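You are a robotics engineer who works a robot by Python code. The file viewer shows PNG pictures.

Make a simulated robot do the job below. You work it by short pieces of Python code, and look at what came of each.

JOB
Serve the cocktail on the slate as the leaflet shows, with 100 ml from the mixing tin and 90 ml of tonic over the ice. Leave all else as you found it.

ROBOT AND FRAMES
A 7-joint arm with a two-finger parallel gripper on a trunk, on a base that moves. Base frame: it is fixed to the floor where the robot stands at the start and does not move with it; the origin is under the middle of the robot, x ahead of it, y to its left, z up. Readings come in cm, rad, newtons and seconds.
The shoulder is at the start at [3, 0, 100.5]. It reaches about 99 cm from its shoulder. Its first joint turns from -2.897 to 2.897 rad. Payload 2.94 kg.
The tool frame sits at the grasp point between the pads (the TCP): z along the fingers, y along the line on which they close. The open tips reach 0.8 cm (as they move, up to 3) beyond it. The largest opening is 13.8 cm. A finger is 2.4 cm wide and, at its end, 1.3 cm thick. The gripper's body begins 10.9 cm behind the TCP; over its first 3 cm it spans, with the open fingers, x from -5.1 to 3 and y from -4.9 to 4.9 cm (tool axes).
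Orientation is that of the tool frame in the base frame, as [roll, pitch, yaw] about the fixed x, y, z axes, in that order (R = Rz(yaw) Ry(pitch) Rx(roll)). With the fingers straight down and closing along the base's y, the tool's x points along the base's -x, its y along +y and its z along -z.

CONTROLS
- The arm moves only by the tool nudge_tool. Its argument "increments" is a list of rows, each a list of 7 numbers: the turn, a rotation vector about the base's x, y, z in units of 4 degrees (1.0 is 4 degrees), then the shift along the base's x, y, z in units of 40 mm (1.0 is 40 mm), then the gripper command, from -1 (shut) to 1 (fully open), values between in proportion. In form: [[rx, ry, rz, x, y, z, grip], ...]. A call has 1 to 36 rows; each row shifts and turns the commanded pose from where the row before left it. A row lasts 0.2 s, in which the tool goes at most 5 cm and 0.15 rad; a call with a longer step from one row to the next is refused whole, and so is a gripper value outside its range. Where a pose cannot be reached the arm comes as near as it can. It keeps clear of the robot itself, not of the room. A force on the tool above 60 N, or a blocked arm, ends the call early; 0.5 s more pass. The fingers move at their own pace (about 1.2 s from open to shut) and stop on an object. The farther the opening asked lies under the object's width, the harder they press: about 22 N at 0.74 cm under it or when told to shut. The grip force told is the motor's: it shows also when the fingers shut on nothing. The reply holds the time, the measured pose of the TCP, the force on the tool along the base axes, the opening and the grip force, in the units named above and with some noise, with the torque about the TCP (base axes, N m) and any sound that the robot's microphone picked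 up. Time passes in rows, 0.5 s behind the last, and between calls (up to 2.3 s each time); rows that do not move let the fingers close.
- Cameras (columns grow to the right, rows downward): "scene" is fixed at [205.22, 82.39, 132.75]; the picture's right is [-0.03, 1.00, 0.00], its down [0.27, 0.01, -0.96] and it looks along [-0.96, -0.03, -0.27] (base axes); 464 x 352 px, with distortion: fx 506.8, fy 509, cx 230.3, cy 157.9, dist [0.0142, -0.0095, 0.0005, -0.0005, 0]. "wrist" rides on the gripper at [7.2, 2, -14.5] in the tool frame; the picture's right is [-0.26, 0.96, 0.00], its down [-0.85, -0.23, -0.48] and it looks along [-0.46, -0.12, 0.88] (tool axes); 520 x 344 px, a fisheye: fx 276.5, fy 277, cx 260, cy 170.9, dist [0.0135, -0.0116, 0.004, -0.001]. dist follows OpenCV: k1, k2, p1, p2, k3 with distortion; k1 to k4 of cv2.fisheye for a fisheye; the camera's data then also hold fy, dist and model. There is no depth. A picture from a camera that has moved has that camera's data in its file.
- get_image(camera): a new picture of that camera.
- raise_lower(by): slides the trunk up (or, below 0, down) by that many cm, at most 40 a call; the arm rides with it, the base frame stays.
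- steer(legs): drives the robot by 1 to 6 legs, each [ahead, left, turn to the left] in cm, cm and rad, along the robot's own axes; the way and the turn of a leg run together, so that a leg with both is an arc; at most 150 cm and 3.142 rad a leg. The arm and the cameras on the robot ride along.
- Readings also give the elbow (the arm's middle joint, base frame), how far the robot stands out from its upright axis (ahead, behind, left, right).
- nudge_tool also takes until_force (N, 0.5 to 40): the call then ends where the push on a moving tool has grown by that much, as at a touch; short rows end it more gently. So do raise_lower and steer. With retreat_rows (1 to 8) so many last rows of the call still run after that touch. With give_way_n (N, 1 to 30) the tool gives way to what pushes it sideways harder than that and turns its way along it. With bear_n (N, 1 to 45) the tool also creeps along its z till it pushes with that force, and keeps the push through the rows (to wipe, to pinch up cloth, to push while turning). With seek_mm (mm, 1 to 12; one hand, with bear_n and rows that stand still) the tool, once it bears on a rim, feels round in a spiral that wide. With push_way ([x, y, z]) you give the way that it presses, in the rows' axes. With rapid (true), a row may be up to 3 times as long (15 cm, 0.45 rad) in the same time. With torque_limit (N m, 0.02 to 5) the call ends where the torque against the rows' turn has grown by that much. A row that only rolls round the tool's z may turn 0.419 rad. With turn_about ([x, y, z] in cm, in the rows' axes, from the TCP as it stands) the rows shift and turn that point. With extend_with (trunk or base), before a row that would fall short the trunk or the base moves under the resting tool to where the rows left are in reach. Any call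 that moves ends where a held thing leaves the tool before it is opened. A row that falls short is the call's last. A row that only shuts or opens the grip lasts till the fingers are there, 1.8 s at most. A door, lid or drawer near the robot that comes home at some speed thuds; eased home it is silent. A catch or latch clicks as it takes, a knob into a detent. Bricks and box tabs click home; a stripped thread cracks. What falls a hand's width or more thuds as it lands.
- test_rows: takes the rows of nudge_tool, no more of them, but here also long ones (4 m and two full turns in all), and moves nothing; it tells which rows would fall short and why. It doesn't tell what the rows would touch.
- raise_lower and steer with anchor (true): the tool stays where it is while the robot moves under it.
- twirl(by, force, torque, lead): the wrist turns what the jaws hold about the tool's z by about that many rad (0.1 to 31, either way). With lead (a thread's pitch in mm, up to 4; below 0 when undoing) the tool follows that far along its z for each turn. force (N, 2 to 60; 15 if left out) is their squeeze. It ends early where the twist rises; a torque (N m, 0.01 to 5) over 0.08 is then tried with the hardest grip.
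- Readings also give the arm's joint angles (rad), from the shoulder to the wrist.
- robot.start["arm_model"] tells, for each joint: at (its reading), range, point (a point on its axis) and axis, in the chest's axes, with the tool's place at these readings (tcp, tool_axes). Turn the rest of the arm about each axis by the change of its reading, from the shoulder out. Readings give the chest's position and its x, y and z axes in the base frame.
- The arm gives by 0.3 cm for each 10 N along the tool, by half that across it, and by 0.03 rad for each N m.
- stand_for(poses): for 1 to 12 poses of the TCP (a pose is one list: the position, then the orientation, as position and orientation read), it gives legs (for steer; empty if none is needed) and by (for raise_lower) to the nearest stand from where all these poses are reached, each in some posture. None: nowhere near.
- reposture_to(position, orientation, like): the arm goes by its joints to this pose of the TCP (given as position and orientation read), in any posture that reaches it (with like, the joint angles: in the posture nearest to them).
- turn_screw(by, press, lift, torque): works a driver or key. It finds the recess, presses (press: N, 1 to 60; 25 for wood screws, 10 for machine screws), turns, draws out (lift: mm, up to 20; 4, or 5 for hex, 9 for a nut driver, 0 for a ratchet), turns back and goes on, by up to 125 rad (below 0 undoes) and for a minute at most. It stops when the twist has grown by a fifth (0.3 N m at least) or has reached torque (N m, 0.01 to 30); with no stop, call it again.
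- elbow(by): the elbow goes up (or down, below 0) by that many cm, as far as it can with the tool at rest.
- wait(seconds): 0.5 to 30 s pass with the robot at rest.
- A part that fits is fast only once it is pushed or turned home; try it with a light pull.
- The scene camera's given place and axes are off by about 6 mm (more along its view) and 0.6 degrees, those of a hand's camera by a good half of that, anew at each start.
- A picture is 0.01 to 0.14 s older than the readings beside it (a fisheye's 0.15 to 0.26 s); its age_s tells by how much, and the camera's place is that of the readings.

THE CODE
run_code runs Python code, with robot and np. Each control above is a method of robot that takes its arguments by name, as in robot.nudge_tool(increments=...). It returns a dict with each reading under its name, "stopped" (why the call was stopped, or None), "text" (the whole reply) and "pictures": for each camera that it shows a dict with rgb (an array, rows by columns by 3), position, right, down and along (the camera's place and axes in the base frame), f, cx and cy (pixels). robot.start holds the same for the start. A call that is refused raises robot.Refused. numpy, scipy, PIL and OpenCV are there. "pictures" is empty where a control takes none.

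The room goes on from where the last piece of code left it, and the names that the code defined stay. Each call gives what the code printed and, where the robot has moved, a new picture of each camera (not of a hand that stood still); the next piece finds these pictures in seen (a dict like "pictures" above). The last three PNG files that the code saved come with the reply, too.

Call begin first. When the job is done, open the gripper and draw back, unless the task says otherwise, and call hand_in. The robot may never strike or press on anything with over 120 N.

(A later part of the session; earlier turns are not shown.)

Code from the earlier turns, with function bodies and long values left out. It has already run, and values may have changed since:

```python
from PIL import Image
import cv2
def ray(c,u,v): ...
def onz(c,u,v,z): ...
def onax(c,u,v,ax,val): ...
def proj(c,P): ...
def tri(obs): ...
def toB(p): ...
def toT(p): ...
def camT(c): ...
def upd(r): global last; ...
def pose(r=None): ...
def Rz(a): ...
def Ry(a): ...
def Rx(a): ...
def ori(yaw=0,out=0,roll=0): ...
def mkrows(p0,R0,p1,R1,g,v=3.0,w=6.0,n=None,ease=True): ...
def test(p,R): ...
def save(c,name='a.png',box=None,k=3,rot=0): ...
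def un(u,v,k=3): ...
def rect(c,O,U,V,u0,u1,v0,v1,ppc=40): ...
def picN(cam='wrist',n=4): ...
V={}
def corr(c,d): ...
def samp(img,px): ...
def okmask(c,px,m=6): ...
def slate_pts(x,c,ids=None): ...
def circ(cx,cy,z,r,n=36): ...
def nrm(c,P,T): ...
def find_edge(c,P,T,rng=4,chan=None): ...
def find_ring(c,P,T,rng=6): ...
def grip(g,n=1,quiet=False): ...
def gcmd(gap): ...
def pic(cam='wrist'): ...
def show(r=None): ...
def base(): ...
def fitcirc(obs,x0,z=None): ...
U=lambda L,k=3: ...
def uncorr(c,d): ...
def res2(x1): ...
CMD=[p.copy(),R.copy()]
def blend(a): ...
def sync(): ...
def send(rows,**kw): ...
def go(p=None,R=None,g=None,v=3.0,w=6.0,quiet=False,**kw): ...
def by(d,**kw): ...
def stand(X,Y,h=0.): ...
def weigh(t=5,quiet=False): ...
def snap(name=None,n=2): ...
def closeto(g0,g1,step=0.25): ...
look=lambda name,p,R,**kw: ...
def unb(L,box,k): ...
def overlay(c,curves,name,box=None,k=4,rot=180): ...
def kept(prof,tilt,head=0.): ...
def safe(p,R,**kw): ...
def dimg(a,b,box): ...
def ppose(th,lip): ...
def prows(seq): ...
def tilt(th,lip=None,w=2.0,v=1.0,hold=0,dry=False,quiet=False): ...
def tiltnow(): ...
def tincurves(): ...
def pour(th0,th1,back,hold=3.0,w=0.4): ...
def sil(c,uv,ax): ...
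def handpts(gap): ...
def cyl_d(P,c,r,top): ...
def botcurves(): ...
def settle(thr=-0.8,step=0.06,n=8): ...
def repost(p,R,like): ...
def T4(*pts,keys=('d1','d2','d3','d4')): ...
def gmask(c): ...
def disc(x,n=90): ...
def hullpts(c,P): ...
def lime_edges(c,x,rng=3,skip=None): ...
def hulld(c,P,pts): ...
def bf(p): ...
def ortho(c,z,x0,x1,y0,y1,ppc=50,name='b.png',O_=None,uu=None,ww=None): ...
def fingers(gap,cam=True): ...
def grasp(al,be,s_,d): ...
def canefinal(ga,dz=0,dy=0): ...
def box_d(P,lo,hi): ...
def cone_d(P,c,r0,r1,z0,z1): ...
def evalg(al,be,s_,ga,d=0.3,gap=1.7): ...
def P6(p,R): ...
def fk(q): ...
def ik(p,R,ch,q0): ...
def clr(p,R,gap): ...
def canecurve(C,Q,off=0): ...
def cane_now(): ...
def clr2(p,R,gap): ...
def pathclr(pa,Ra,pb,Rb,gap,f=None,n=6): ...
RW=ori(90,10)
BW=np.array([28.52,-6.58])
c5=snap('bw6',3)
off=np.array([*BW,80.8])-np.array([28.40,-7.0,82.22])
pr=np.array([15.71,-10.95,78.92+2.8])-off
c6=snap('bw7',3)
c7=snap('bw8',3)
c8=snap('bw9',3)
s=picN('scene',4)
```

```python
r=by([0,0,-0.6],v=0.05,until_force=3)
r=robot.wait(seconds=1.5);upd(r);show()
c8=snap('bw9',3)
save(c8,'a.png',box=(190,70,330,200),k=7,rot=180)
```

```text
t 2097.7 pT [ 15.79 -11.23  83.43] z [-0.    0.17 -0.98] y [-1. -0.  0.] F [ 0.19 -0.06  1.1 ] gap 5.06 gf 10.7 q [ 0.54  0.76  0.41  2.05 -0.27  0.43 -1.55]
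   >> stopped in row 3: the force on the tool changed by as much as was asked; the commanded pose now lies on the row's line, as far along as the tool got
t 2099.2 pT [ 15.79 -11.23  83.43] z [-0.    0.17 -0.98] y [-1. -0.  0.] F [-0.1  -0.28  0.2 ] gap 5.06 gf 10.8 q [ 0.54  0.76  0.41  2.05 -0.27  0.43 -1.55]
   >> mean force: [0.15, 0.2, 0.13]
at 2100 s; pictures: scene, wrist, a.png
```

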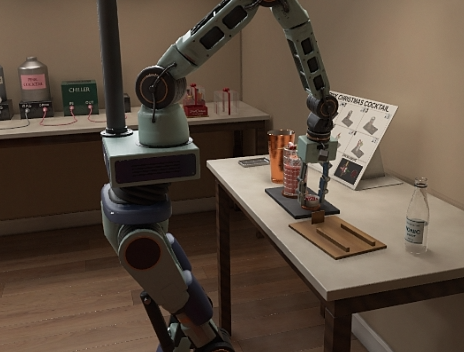

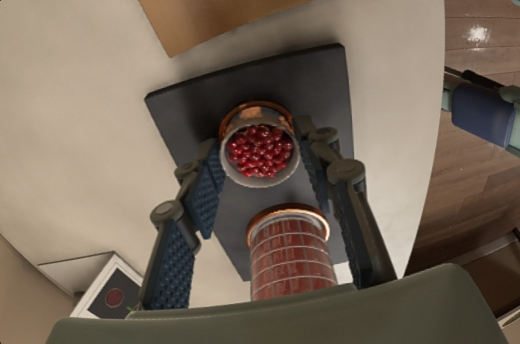

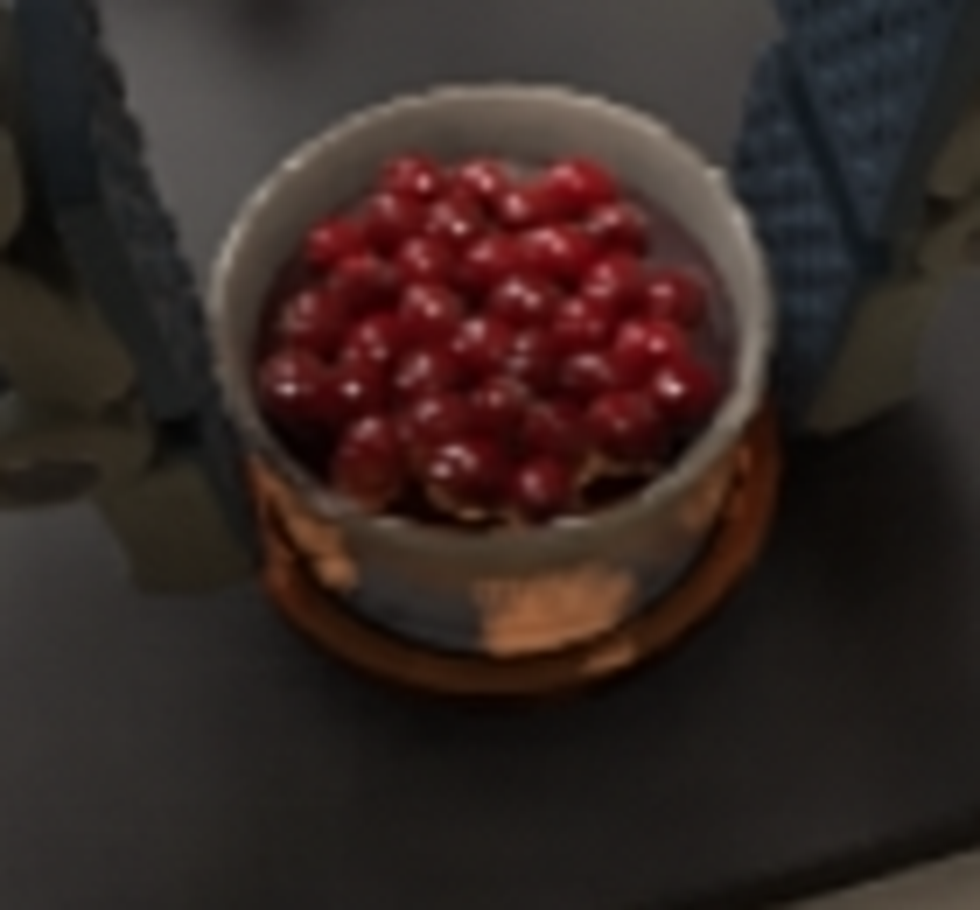

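```python
grip(gcmd(6.4),3)
c9=snap('bw10',3)
save(c9,'a.png',box=(190,70,330,200),k=7,rot=180)
p2=CMD[0].copy()
pathclr(p2,RW,p2+[0,-0.7,4],RW,6.4,n=3);pathclr(p2+[0,-0.7,4],RW,p2+[0,-5,9],RW,6.4,n=3)
go(p2+[0,-0.7,4],RW,v=0.5,until_force=3)
go(p2+[0,-5,9],RW,v=1.0,until_force=4)
c10=snap('bw11',3)
save(c10,'b.png',k=2.5,rot=180)
s=picN('scene',4);save(s,'c.png',box=(255,115,365,225),k=8)
```

```text
t 2100.6 pT [ 15.79 -11.23  83.43] z [-0.    0.17 -0.98] y [-1. -0.  0.] F [-0.22 -0.66  0.2 ] gap 6.41 gf 0.0 q [ 0.54  0.76  0.41  2.05 -0.27  0.43 -1.55]
   >> mean force: [0.09, -0.44, -0.01]
0.0 {'glass': 4.75, 'pick': 8.23, 'lime': 2.12, 'tin': 21.09, 'leaf': 16.12, 'slate': 1.31, 'cane': 10.12}
0.5 {'glass': 5.85, 'pick': 8.87, 'lime': 2.5, 'tin': 21.5, 'leaf': 17.09, 'slate': 3.31, 'cane': 10.64}
1.0 {'glass': 7.36, 'pick': 9.9, 'lime': 3.7, 'tin': 22.1, 'leaf': 18.05, 'slate': 5.31, 'cane': 11.5}
0.0 {'glass': 7.36, 'pick': 9.9, 'lime': 3.7, 'tin': 22.1, 'leaf': 18.05, 'slate': 5.31, 'cane': 11.5}
0.5 {'glass': 9.58, 'pick': 12.99, 'lime': 6.97, 'tin': 24.74, 'leaf': 19.33, 'slate': 7.81, 'cane': 14.46}
1.0 {'glass': 11.61, 'pick': 15.24, 'lime': 9.22, 'tin': 27.51, 'leaf': 20.62, 'slate': 10.31, 'cane': 16.85}
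t 2103.7 pT [ 15.72 -12.01  87.48] z [-0.    0.17 -0.98] y [-1. -0.  0.] F [-0.22 -0.35 -0.3 ] gap 6.41 gf 0.2 q [ 0.6   0.67  0.47  2.06 -0.23  0.52 -1.58]
t 2107.0 pT [ 15.78 -16.24  92.47] z [-0.    0.17 -0.98] y [-1. -0.  0.] F [-0.73  0.35 -0.2 ] gap 6.41 gf 0.1 q [ 0.74  0.58  0.54  2.02 -0.18  0.67 -1.7 ]
at 2108 s; pictures: scene, wrist, a.png, b.png, c.png
```

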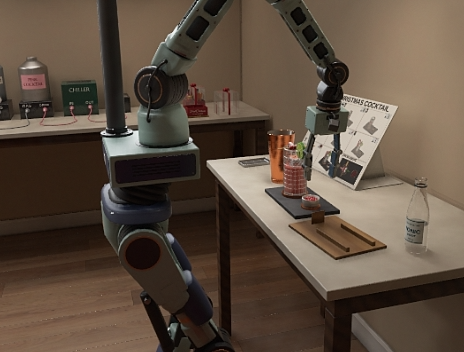

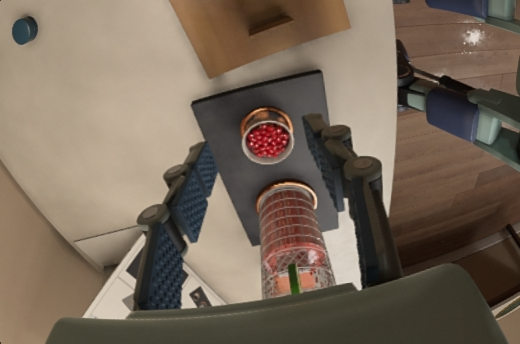

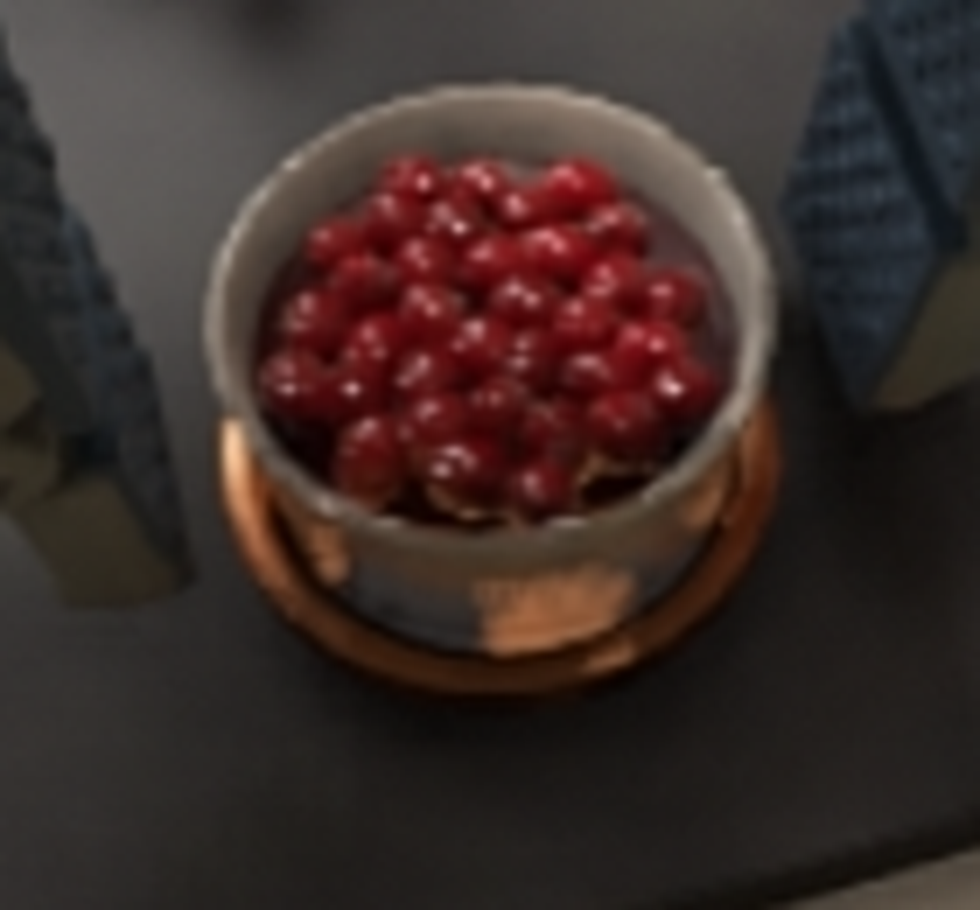

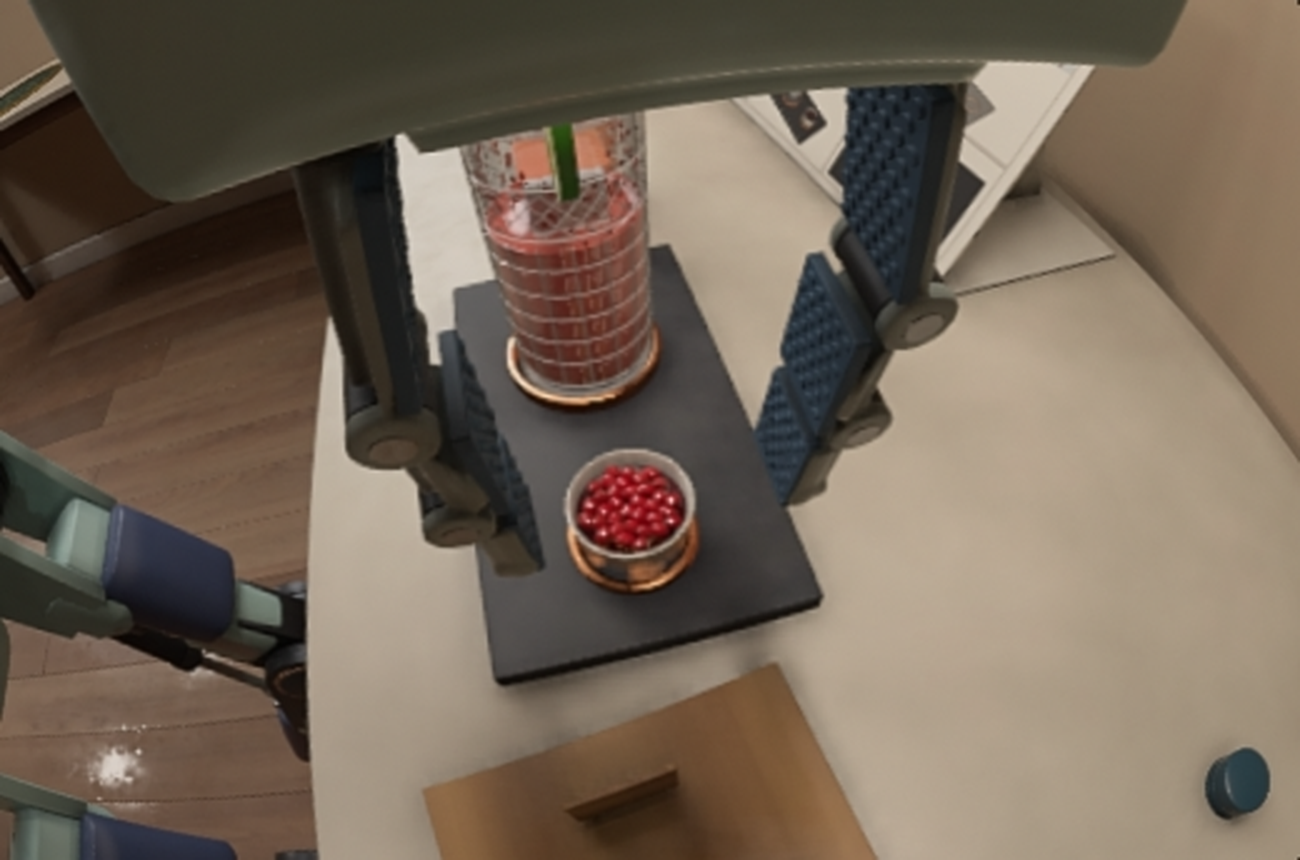

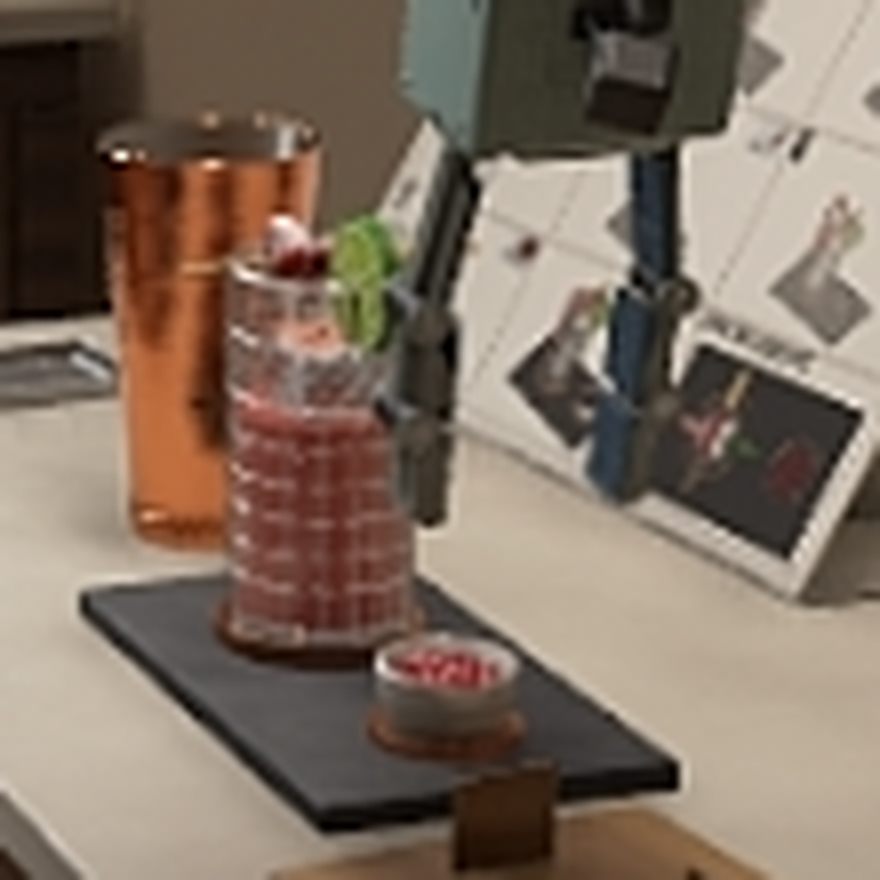

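```python
safe(np.array([15.7,-17,107.]),RW,v=1.5)
grip(1,2,quiet=True)
Rv=ori(0,-20)
cp=np.array([15.9,-1.5,123.]);pv=cp-Rv@np.array([7.2,2,-14.5]);print(pv)
pathclr(CMD[0],RW,pv,Rv,13.8,n=6)
```

```text
t 2110.4 pT [ 15.64 -17.11 107.03] z [-0.    0.17 -0.98] y [-1. -0.  0.] F [ 0.22  0.35 -0.2 ] gap 6.41 gf 0.0 q [ 0.87  0.31  0.64  1.89 -0.02  1.04 -1.8 ]
[ 17.71  -3.5  106.91]
0.0 {'glass': 16.77, 'pick': 18.19, 'lime': 13.56, 'tin': 30.07, 'leaf': 24.42, 'slate': 24.88, 'cane': 20.54}
0.2 {'glass': 13.8, 'pick': 14.53, 'lime': 10.79, 'tin': 26.73, 'leaf': 23.94, 'slate': 24.39, 'cane': 16.82}
0.4 {'glass': 11.49, 'pick': 11.59, 'lime': 8.87, 'tin': 22.23, 'leaf': 24.27, 'slate': 24.15, 'cane': 13.3}
0.6 {'glass': 10.44, 'pick': 9.95, 'lime': 8.01, 'tin': 18.07, 'leaf': 25.41, 'slate': 24.01, 'cane': 10.44}
0.8 {'glass': 10.09, 'pick': 9.29, 'lime': 7.47, 'tin': 14.53, 'leaf': 27.19, 'slate': 24.21, 'cane': 8.98}
1.0 {'glass': 9.57, 'pick': 8.9, 'lime': 7.98, 'tin': 11.82, 'leaf': 26.92, 'slate': 24.72, 'cane': 8.46}
at 2112 s; pictures: scene, wrist
```

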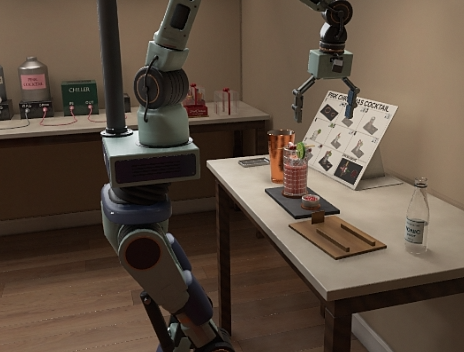

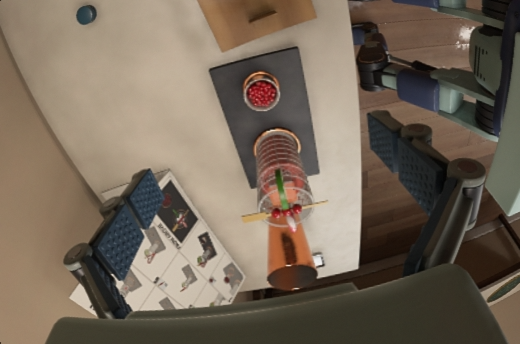

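```python
safe(pv,Rv,v=2,w=6)
cf=snap('fin1',4)
def topview(c,z,name,x0=5,x1=27,y0=-17,y1=10,k=36):
    Y,X=np.meshgrid(np.linspace(y1,y0,int((y1-y0)*k)),np.linspace(x1,x0,int((x1-x0)*k)))
    q=proj(c,np.c_[X.ravel(),Y.ravel(),np.full(X.size,z)]).astype(np.float32)
    Image.fromarray(cv2.remap(c['rgb'],q[:,0].reshape(X.shape),q[:,1].reshape(X.shape),cv2.INTER_CUBIC)).save(name)
topview(cf,94.3,'a.png')
print(list(V.keys()))
Rl=ori(0,35);pl=np.array([22,12,108.])
pathclr(pv,Rv,pl,Rl,13.8,n=5)
```

```text
t 2115.6 pT [ 17.58  -3.68 106.94] z [-0.35  0.   -0.94] y [ 0.  1. -0.] F [ 0.54 -0.29 -0.8 ] gap 13.81 gf 0.0 q [ 0.17  0.53  0.35  1.55 -0.12  1.43  0.21]
['ice1', 'slate1', 'board1', 's0', 's1', 's2', 's3', 's4', 't0', 't10', 't7', 't3.5', 'g1', 'g2', 'g3', 'g4', 'g5', 'g6', 'g7', 'g8', 'g9', 'g10', 'g11', 'g12', 'i1', 'i2', 'i3', 'i4', 'i5', 'i6', 'i7', 'i8', 'i9', 'i10', 'i11', 'i12', 'i13', 'n1', 'n2', 'n3', 'n4', 'n5', 'n6', 'p1', 'p2', 'p3', 'p4', 'n7', 'lv1', 'b1', 'b2', 'b3', 'b4', 'q1', 'q2', 'b5', 'b6', 'd1', 'd2', 'd3', 'd4', 'l1', 'l2', 'l3', 'l4', 'l5', 'l6', 'l7', 'l8', 'l9', 'k1', 'k2', 'k3', 'k4', 'k5', 'k6', 'k7', 'k8', 'c1', 'c2', 'c3', 'c4', 'c5', 'c6', 'c7', 'c8', 'c9', 'cn1', 'cn2', 'cn3', 'cn4', 'cn5', 'cn6', 'bw1', 'bw2', 'bw3', 'bw4', 'bw5', 'bw6', 'bw7', 'bw8', 'bw9', 'bw10', 'bw11', 'fin1']
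0.0 {'glass': 9.57, 'pick': 8.9, 'lime': 7.98, 'tin': 11.82, 'leaf': 26.92, 'slate': 24.72, 'cane': 8.46}
0.25 {'glass': 10.61, 'pick': 10.65, 'lime': 7.62, 'tin': 9.86, 'leaf': 27.03, 'slate': 25.12, 'cane': 9.09}
0.5 {'glass': 10.24, 'pick': 9.87, 'lime': 7.96, 'tin': 8.95, 'leaf': 25.55, 'slate': 25.37, 'cane': 10.43}
0.75 {'glass': 10.43, 'pick': 9.58, 'lime': 8.88, 'tin': 9.08, 'leaf': 24.24, 'slate': 25.53, 'cane': 10.16}
1.0 {'glass': 11.32, 'pick': 10.12, 'lime': 11.03, 'tin': 9.43, 'leaf': 23.11, 'slate': 25.88, 'cane': 11.31}
at 2116 s; pictures: scene, wrist, a.png
```

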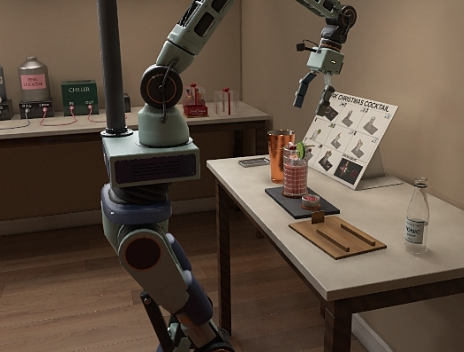

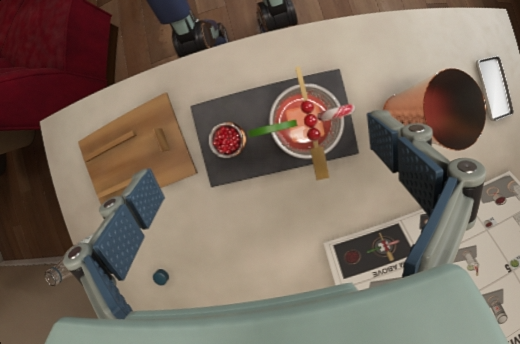

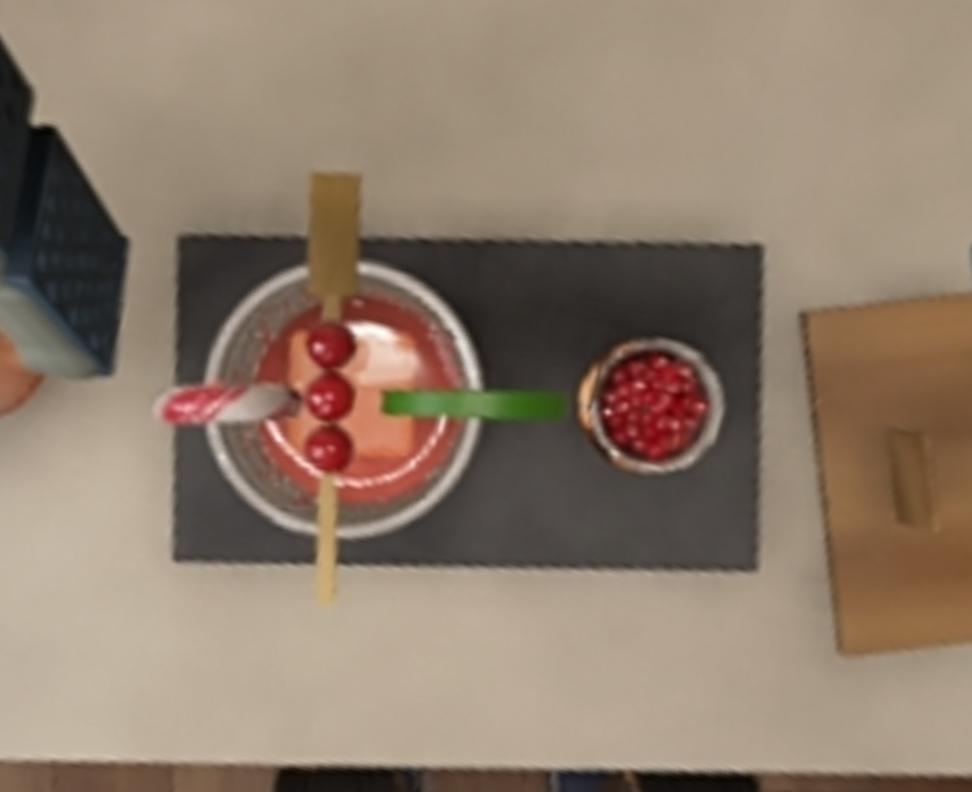

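```python
Rl=ori(0,10);pl=np.array([27,9,103.])
pathclr(CMD[0],CMD[1],pl,Rl,13.8,n=5)
safe(pl,Rl,v=1.5,w=5,until_force=5)
cl=snap('fin2',4)
save(cl,'a.png',k=2.8,rot=180)
```

```text
0.0 {'glass': 9.57, 'pick': 8.9, 'lime': 7.96, 'tin': 11.86, 'leaf': 26.93, 'slate': 24.72, 'cane': 8.46}
0.25 {'glass': 9.37, 'pick': 9.11, 'lime': 6.88, 'tin': 9.26, 'leaf': 25.65, 'slate': 23.79, 'cane': 8.13}
0.5 {'glass': 8.51, 'pick': 8.34, 'lime': 6.89, 'tin': 7.22, 'leaf': 22.68, 'slate': 22.91, 'cane': 8.58}
0.75 {'glass': 7.87, 'pick': 6.3, 'lime': 8.25, 'tin': 5.85, 'leaf': 19.76, 'slate': 21.98, 'cane': 9.51}
1.0 {'glass': 8.66, 'pick': 6.34, 'lime': 10.41, 'tin': 5.65, 'leaf': 16.87, 'slate': 20.88, 'cane': 10.7}
t 2123.1 pT [ 27.04   8.95 102.96] z [ 0.17 -0.   -0.98] y [ 0.  1. -0.] F [-0.29 -0.22  0.3 ] gap 13.81 gf 0.0 q [-0.08  0.51  0.34  1.67 -0.31  0.84  0.56]
at 2124 s; pictures: scene, wrist, a.png
```

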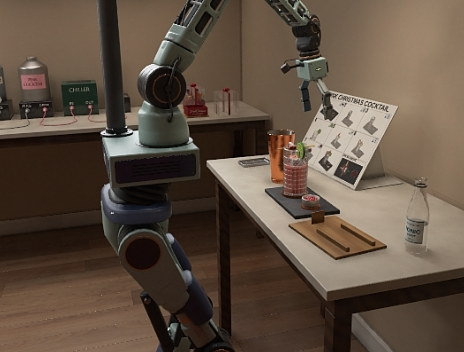

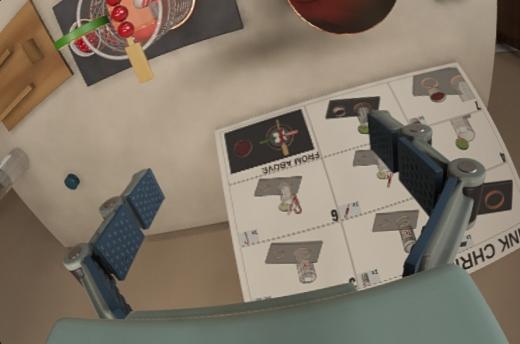

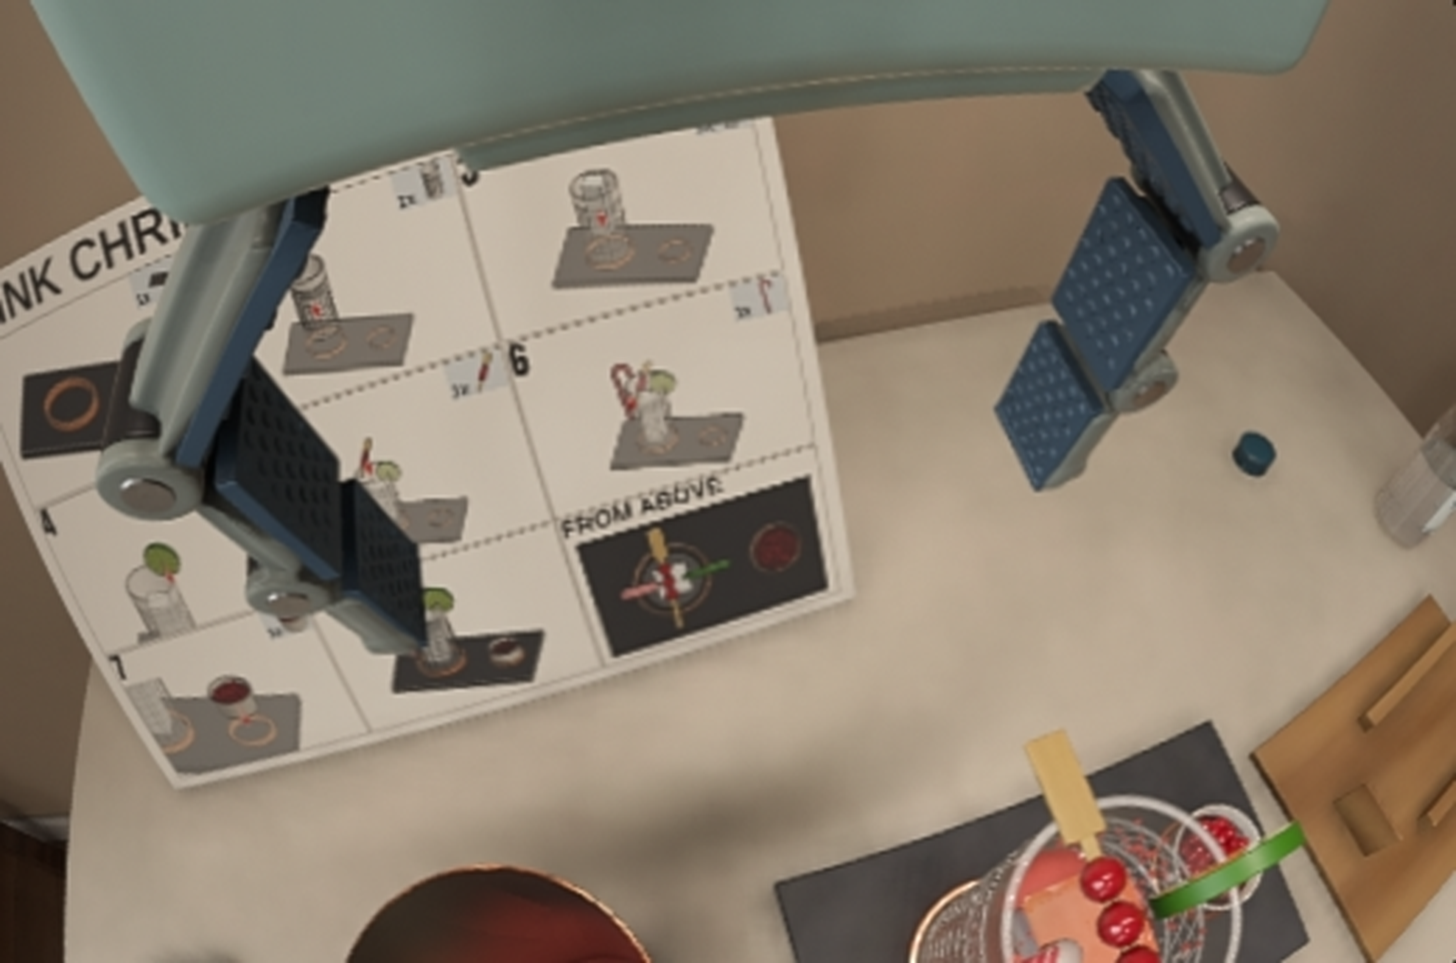

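```python
safe(np.array([26,7,114.]),Rl,v=2)
safe(np.array([10,-14,118.]),ori(0,15),v=2.5)
upd(robot.wait(seconds=5));show()
s=picN('scene',4)
s0=robot.start['pictures']['scene']
box=(200,90,464,300)
a=Image.fromarray(s0['rgb']).crop(box).resize((264*4,210*4),Image.LANCZOS);b=Image.fromarray(s['rgb']).crop(box).resize((264*4,210*4),Image.LANCZOS)
a.save('a.png');b.save('b.png')
ce=snap('fin3',4);save(ce,'c.png',k=2.6,rot=180)
```

```text
t 2125.4 pT [ 25.96   7.05 113.93] z [ 0.17 -0.   -0.98] y [ 0.  1. -0.] F [-0.38  0.76 -0.3 ] gap 13.81 gf 0.0 q [-0.02  0.36  0.37  1.56 -0.22  1.09  0.45]
t 2128.8 pT [ 10.02 -14.23 118.13] z [ 0.26 -0.   -0.97] y [ 0.  1. -0.] F [-0.38 -0.82  0.1 ] gap 13.81 gf 0.1 q [ 0.24 -0.23  0.02  2.12  0.07  0.99 -0.24]
t 2133.8 pT [ 10.05 -14.2  118.12] z [ 0.26 -0.   -0.97] y [ 0.  1. -0.] F [ 0.03 -0.22  0.9 ] gap 13.81 gf 0.0 q [ 0.24 -0.23  0.02  2.12  0.07  0.99 -0.24]
   >> mean force: [0.09, 0.04, -0.11]
at 2134 s; pictures: scene, wrist, a.png, b.png, c.png
```

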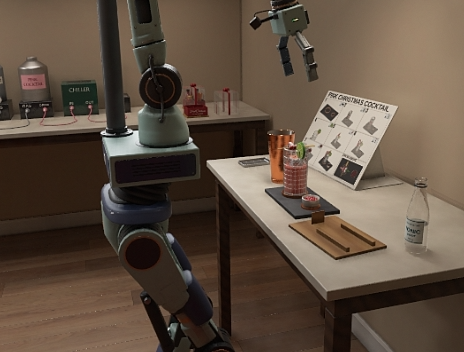

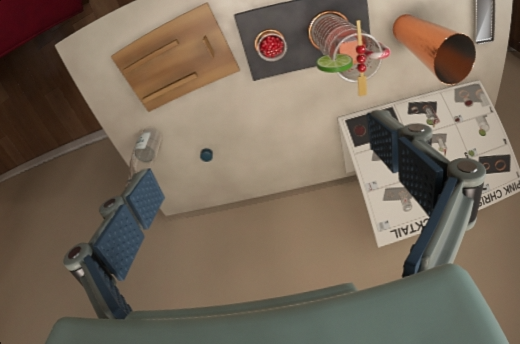

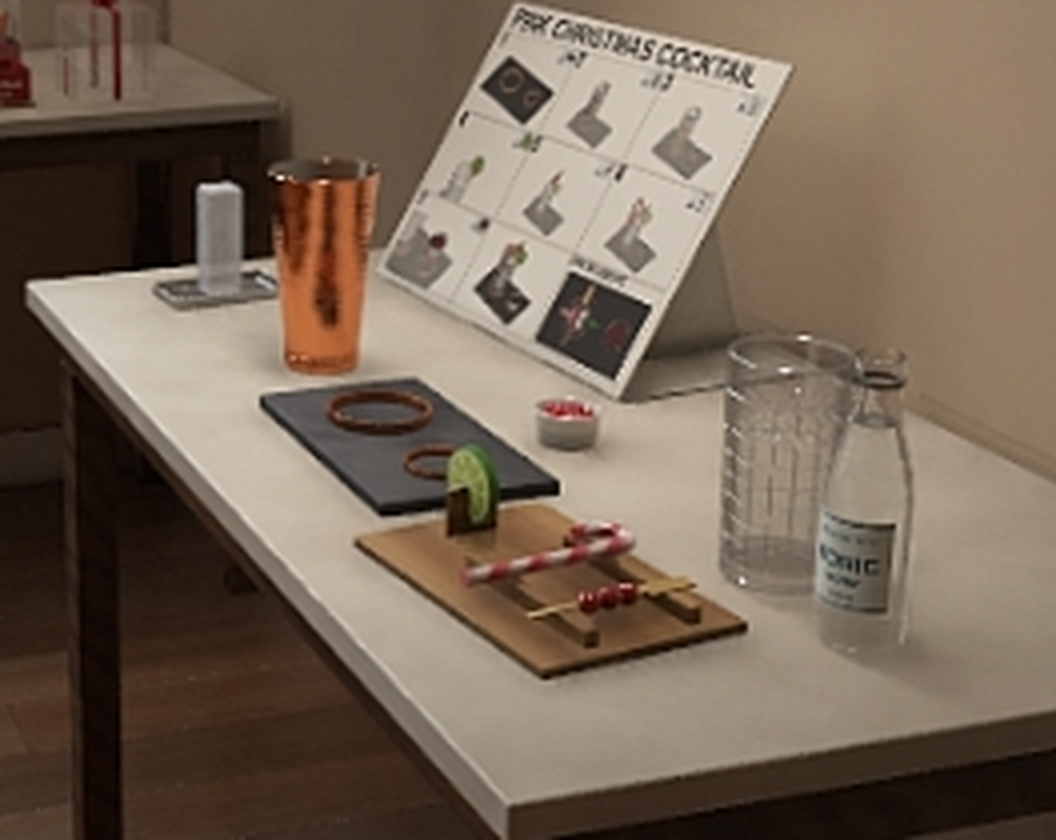

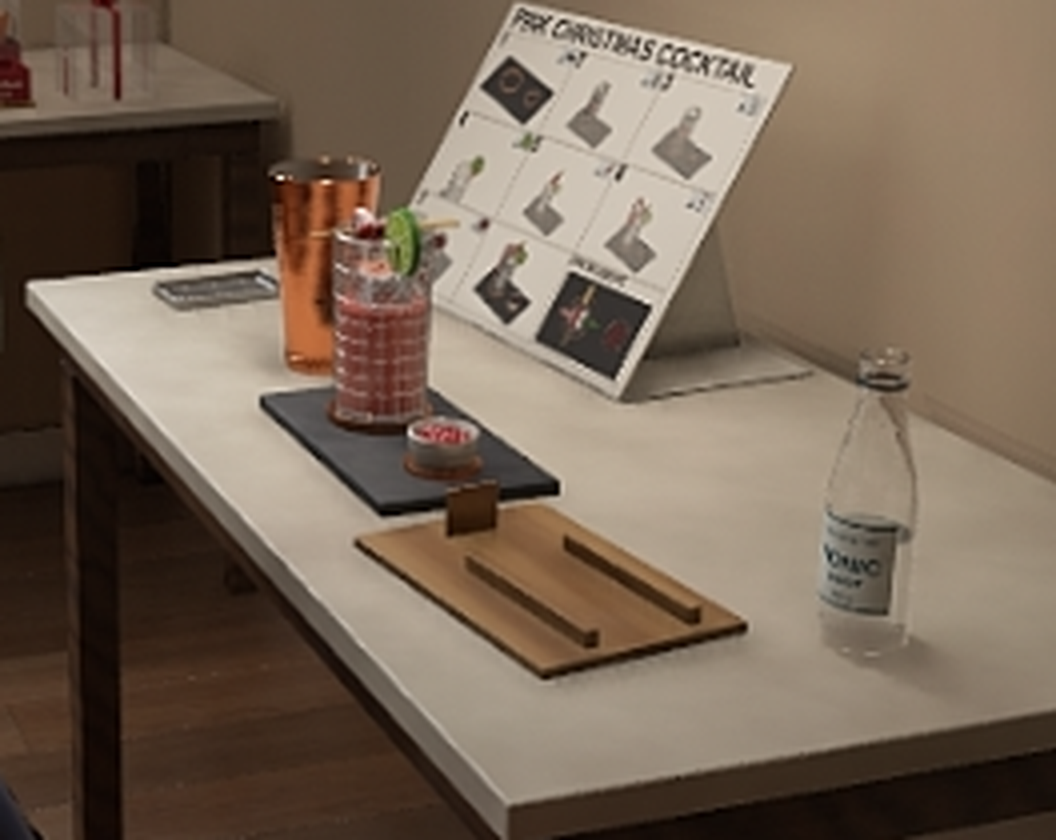

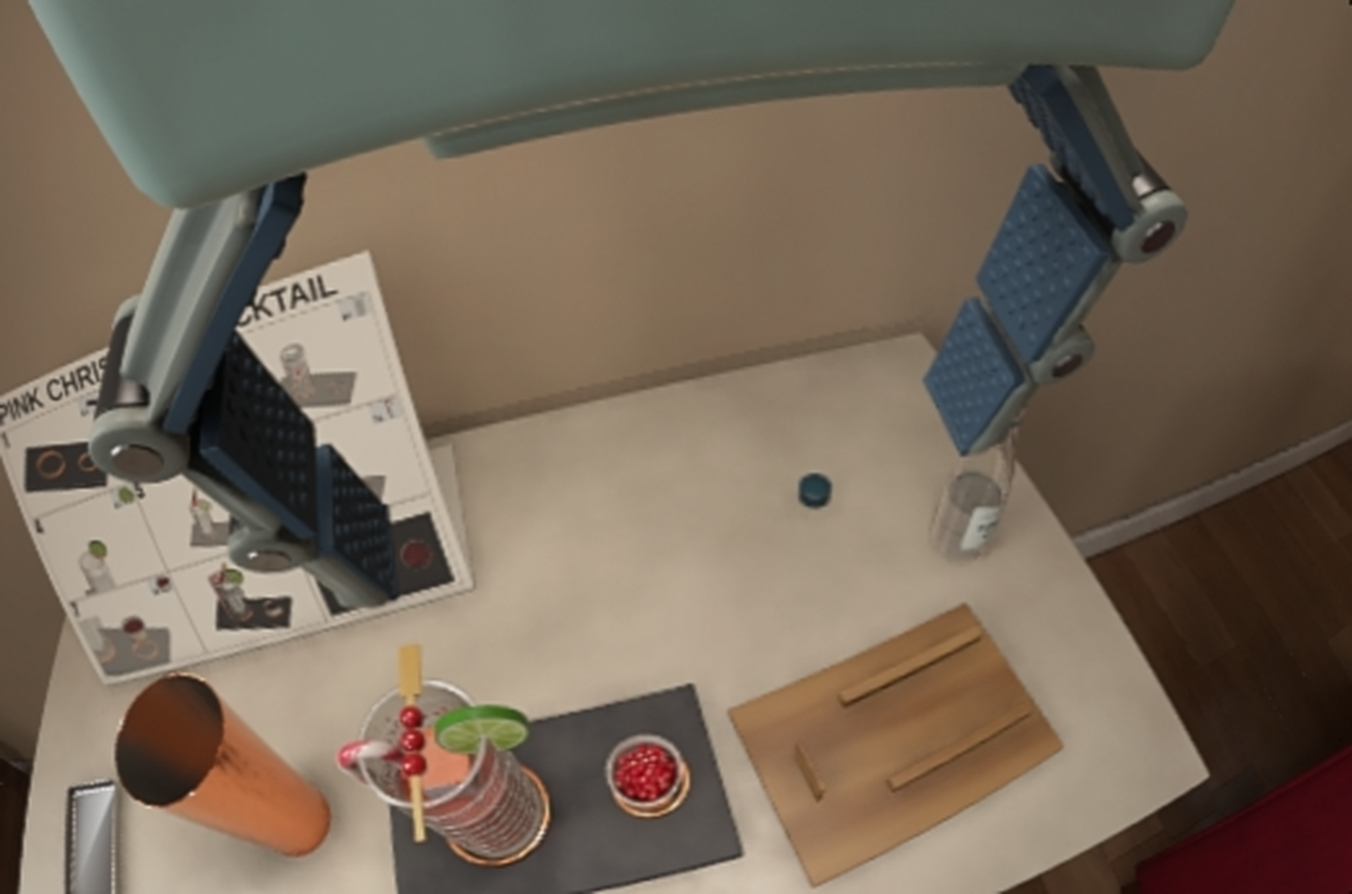

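Request:
hand_in()

```text
Handed in.
```

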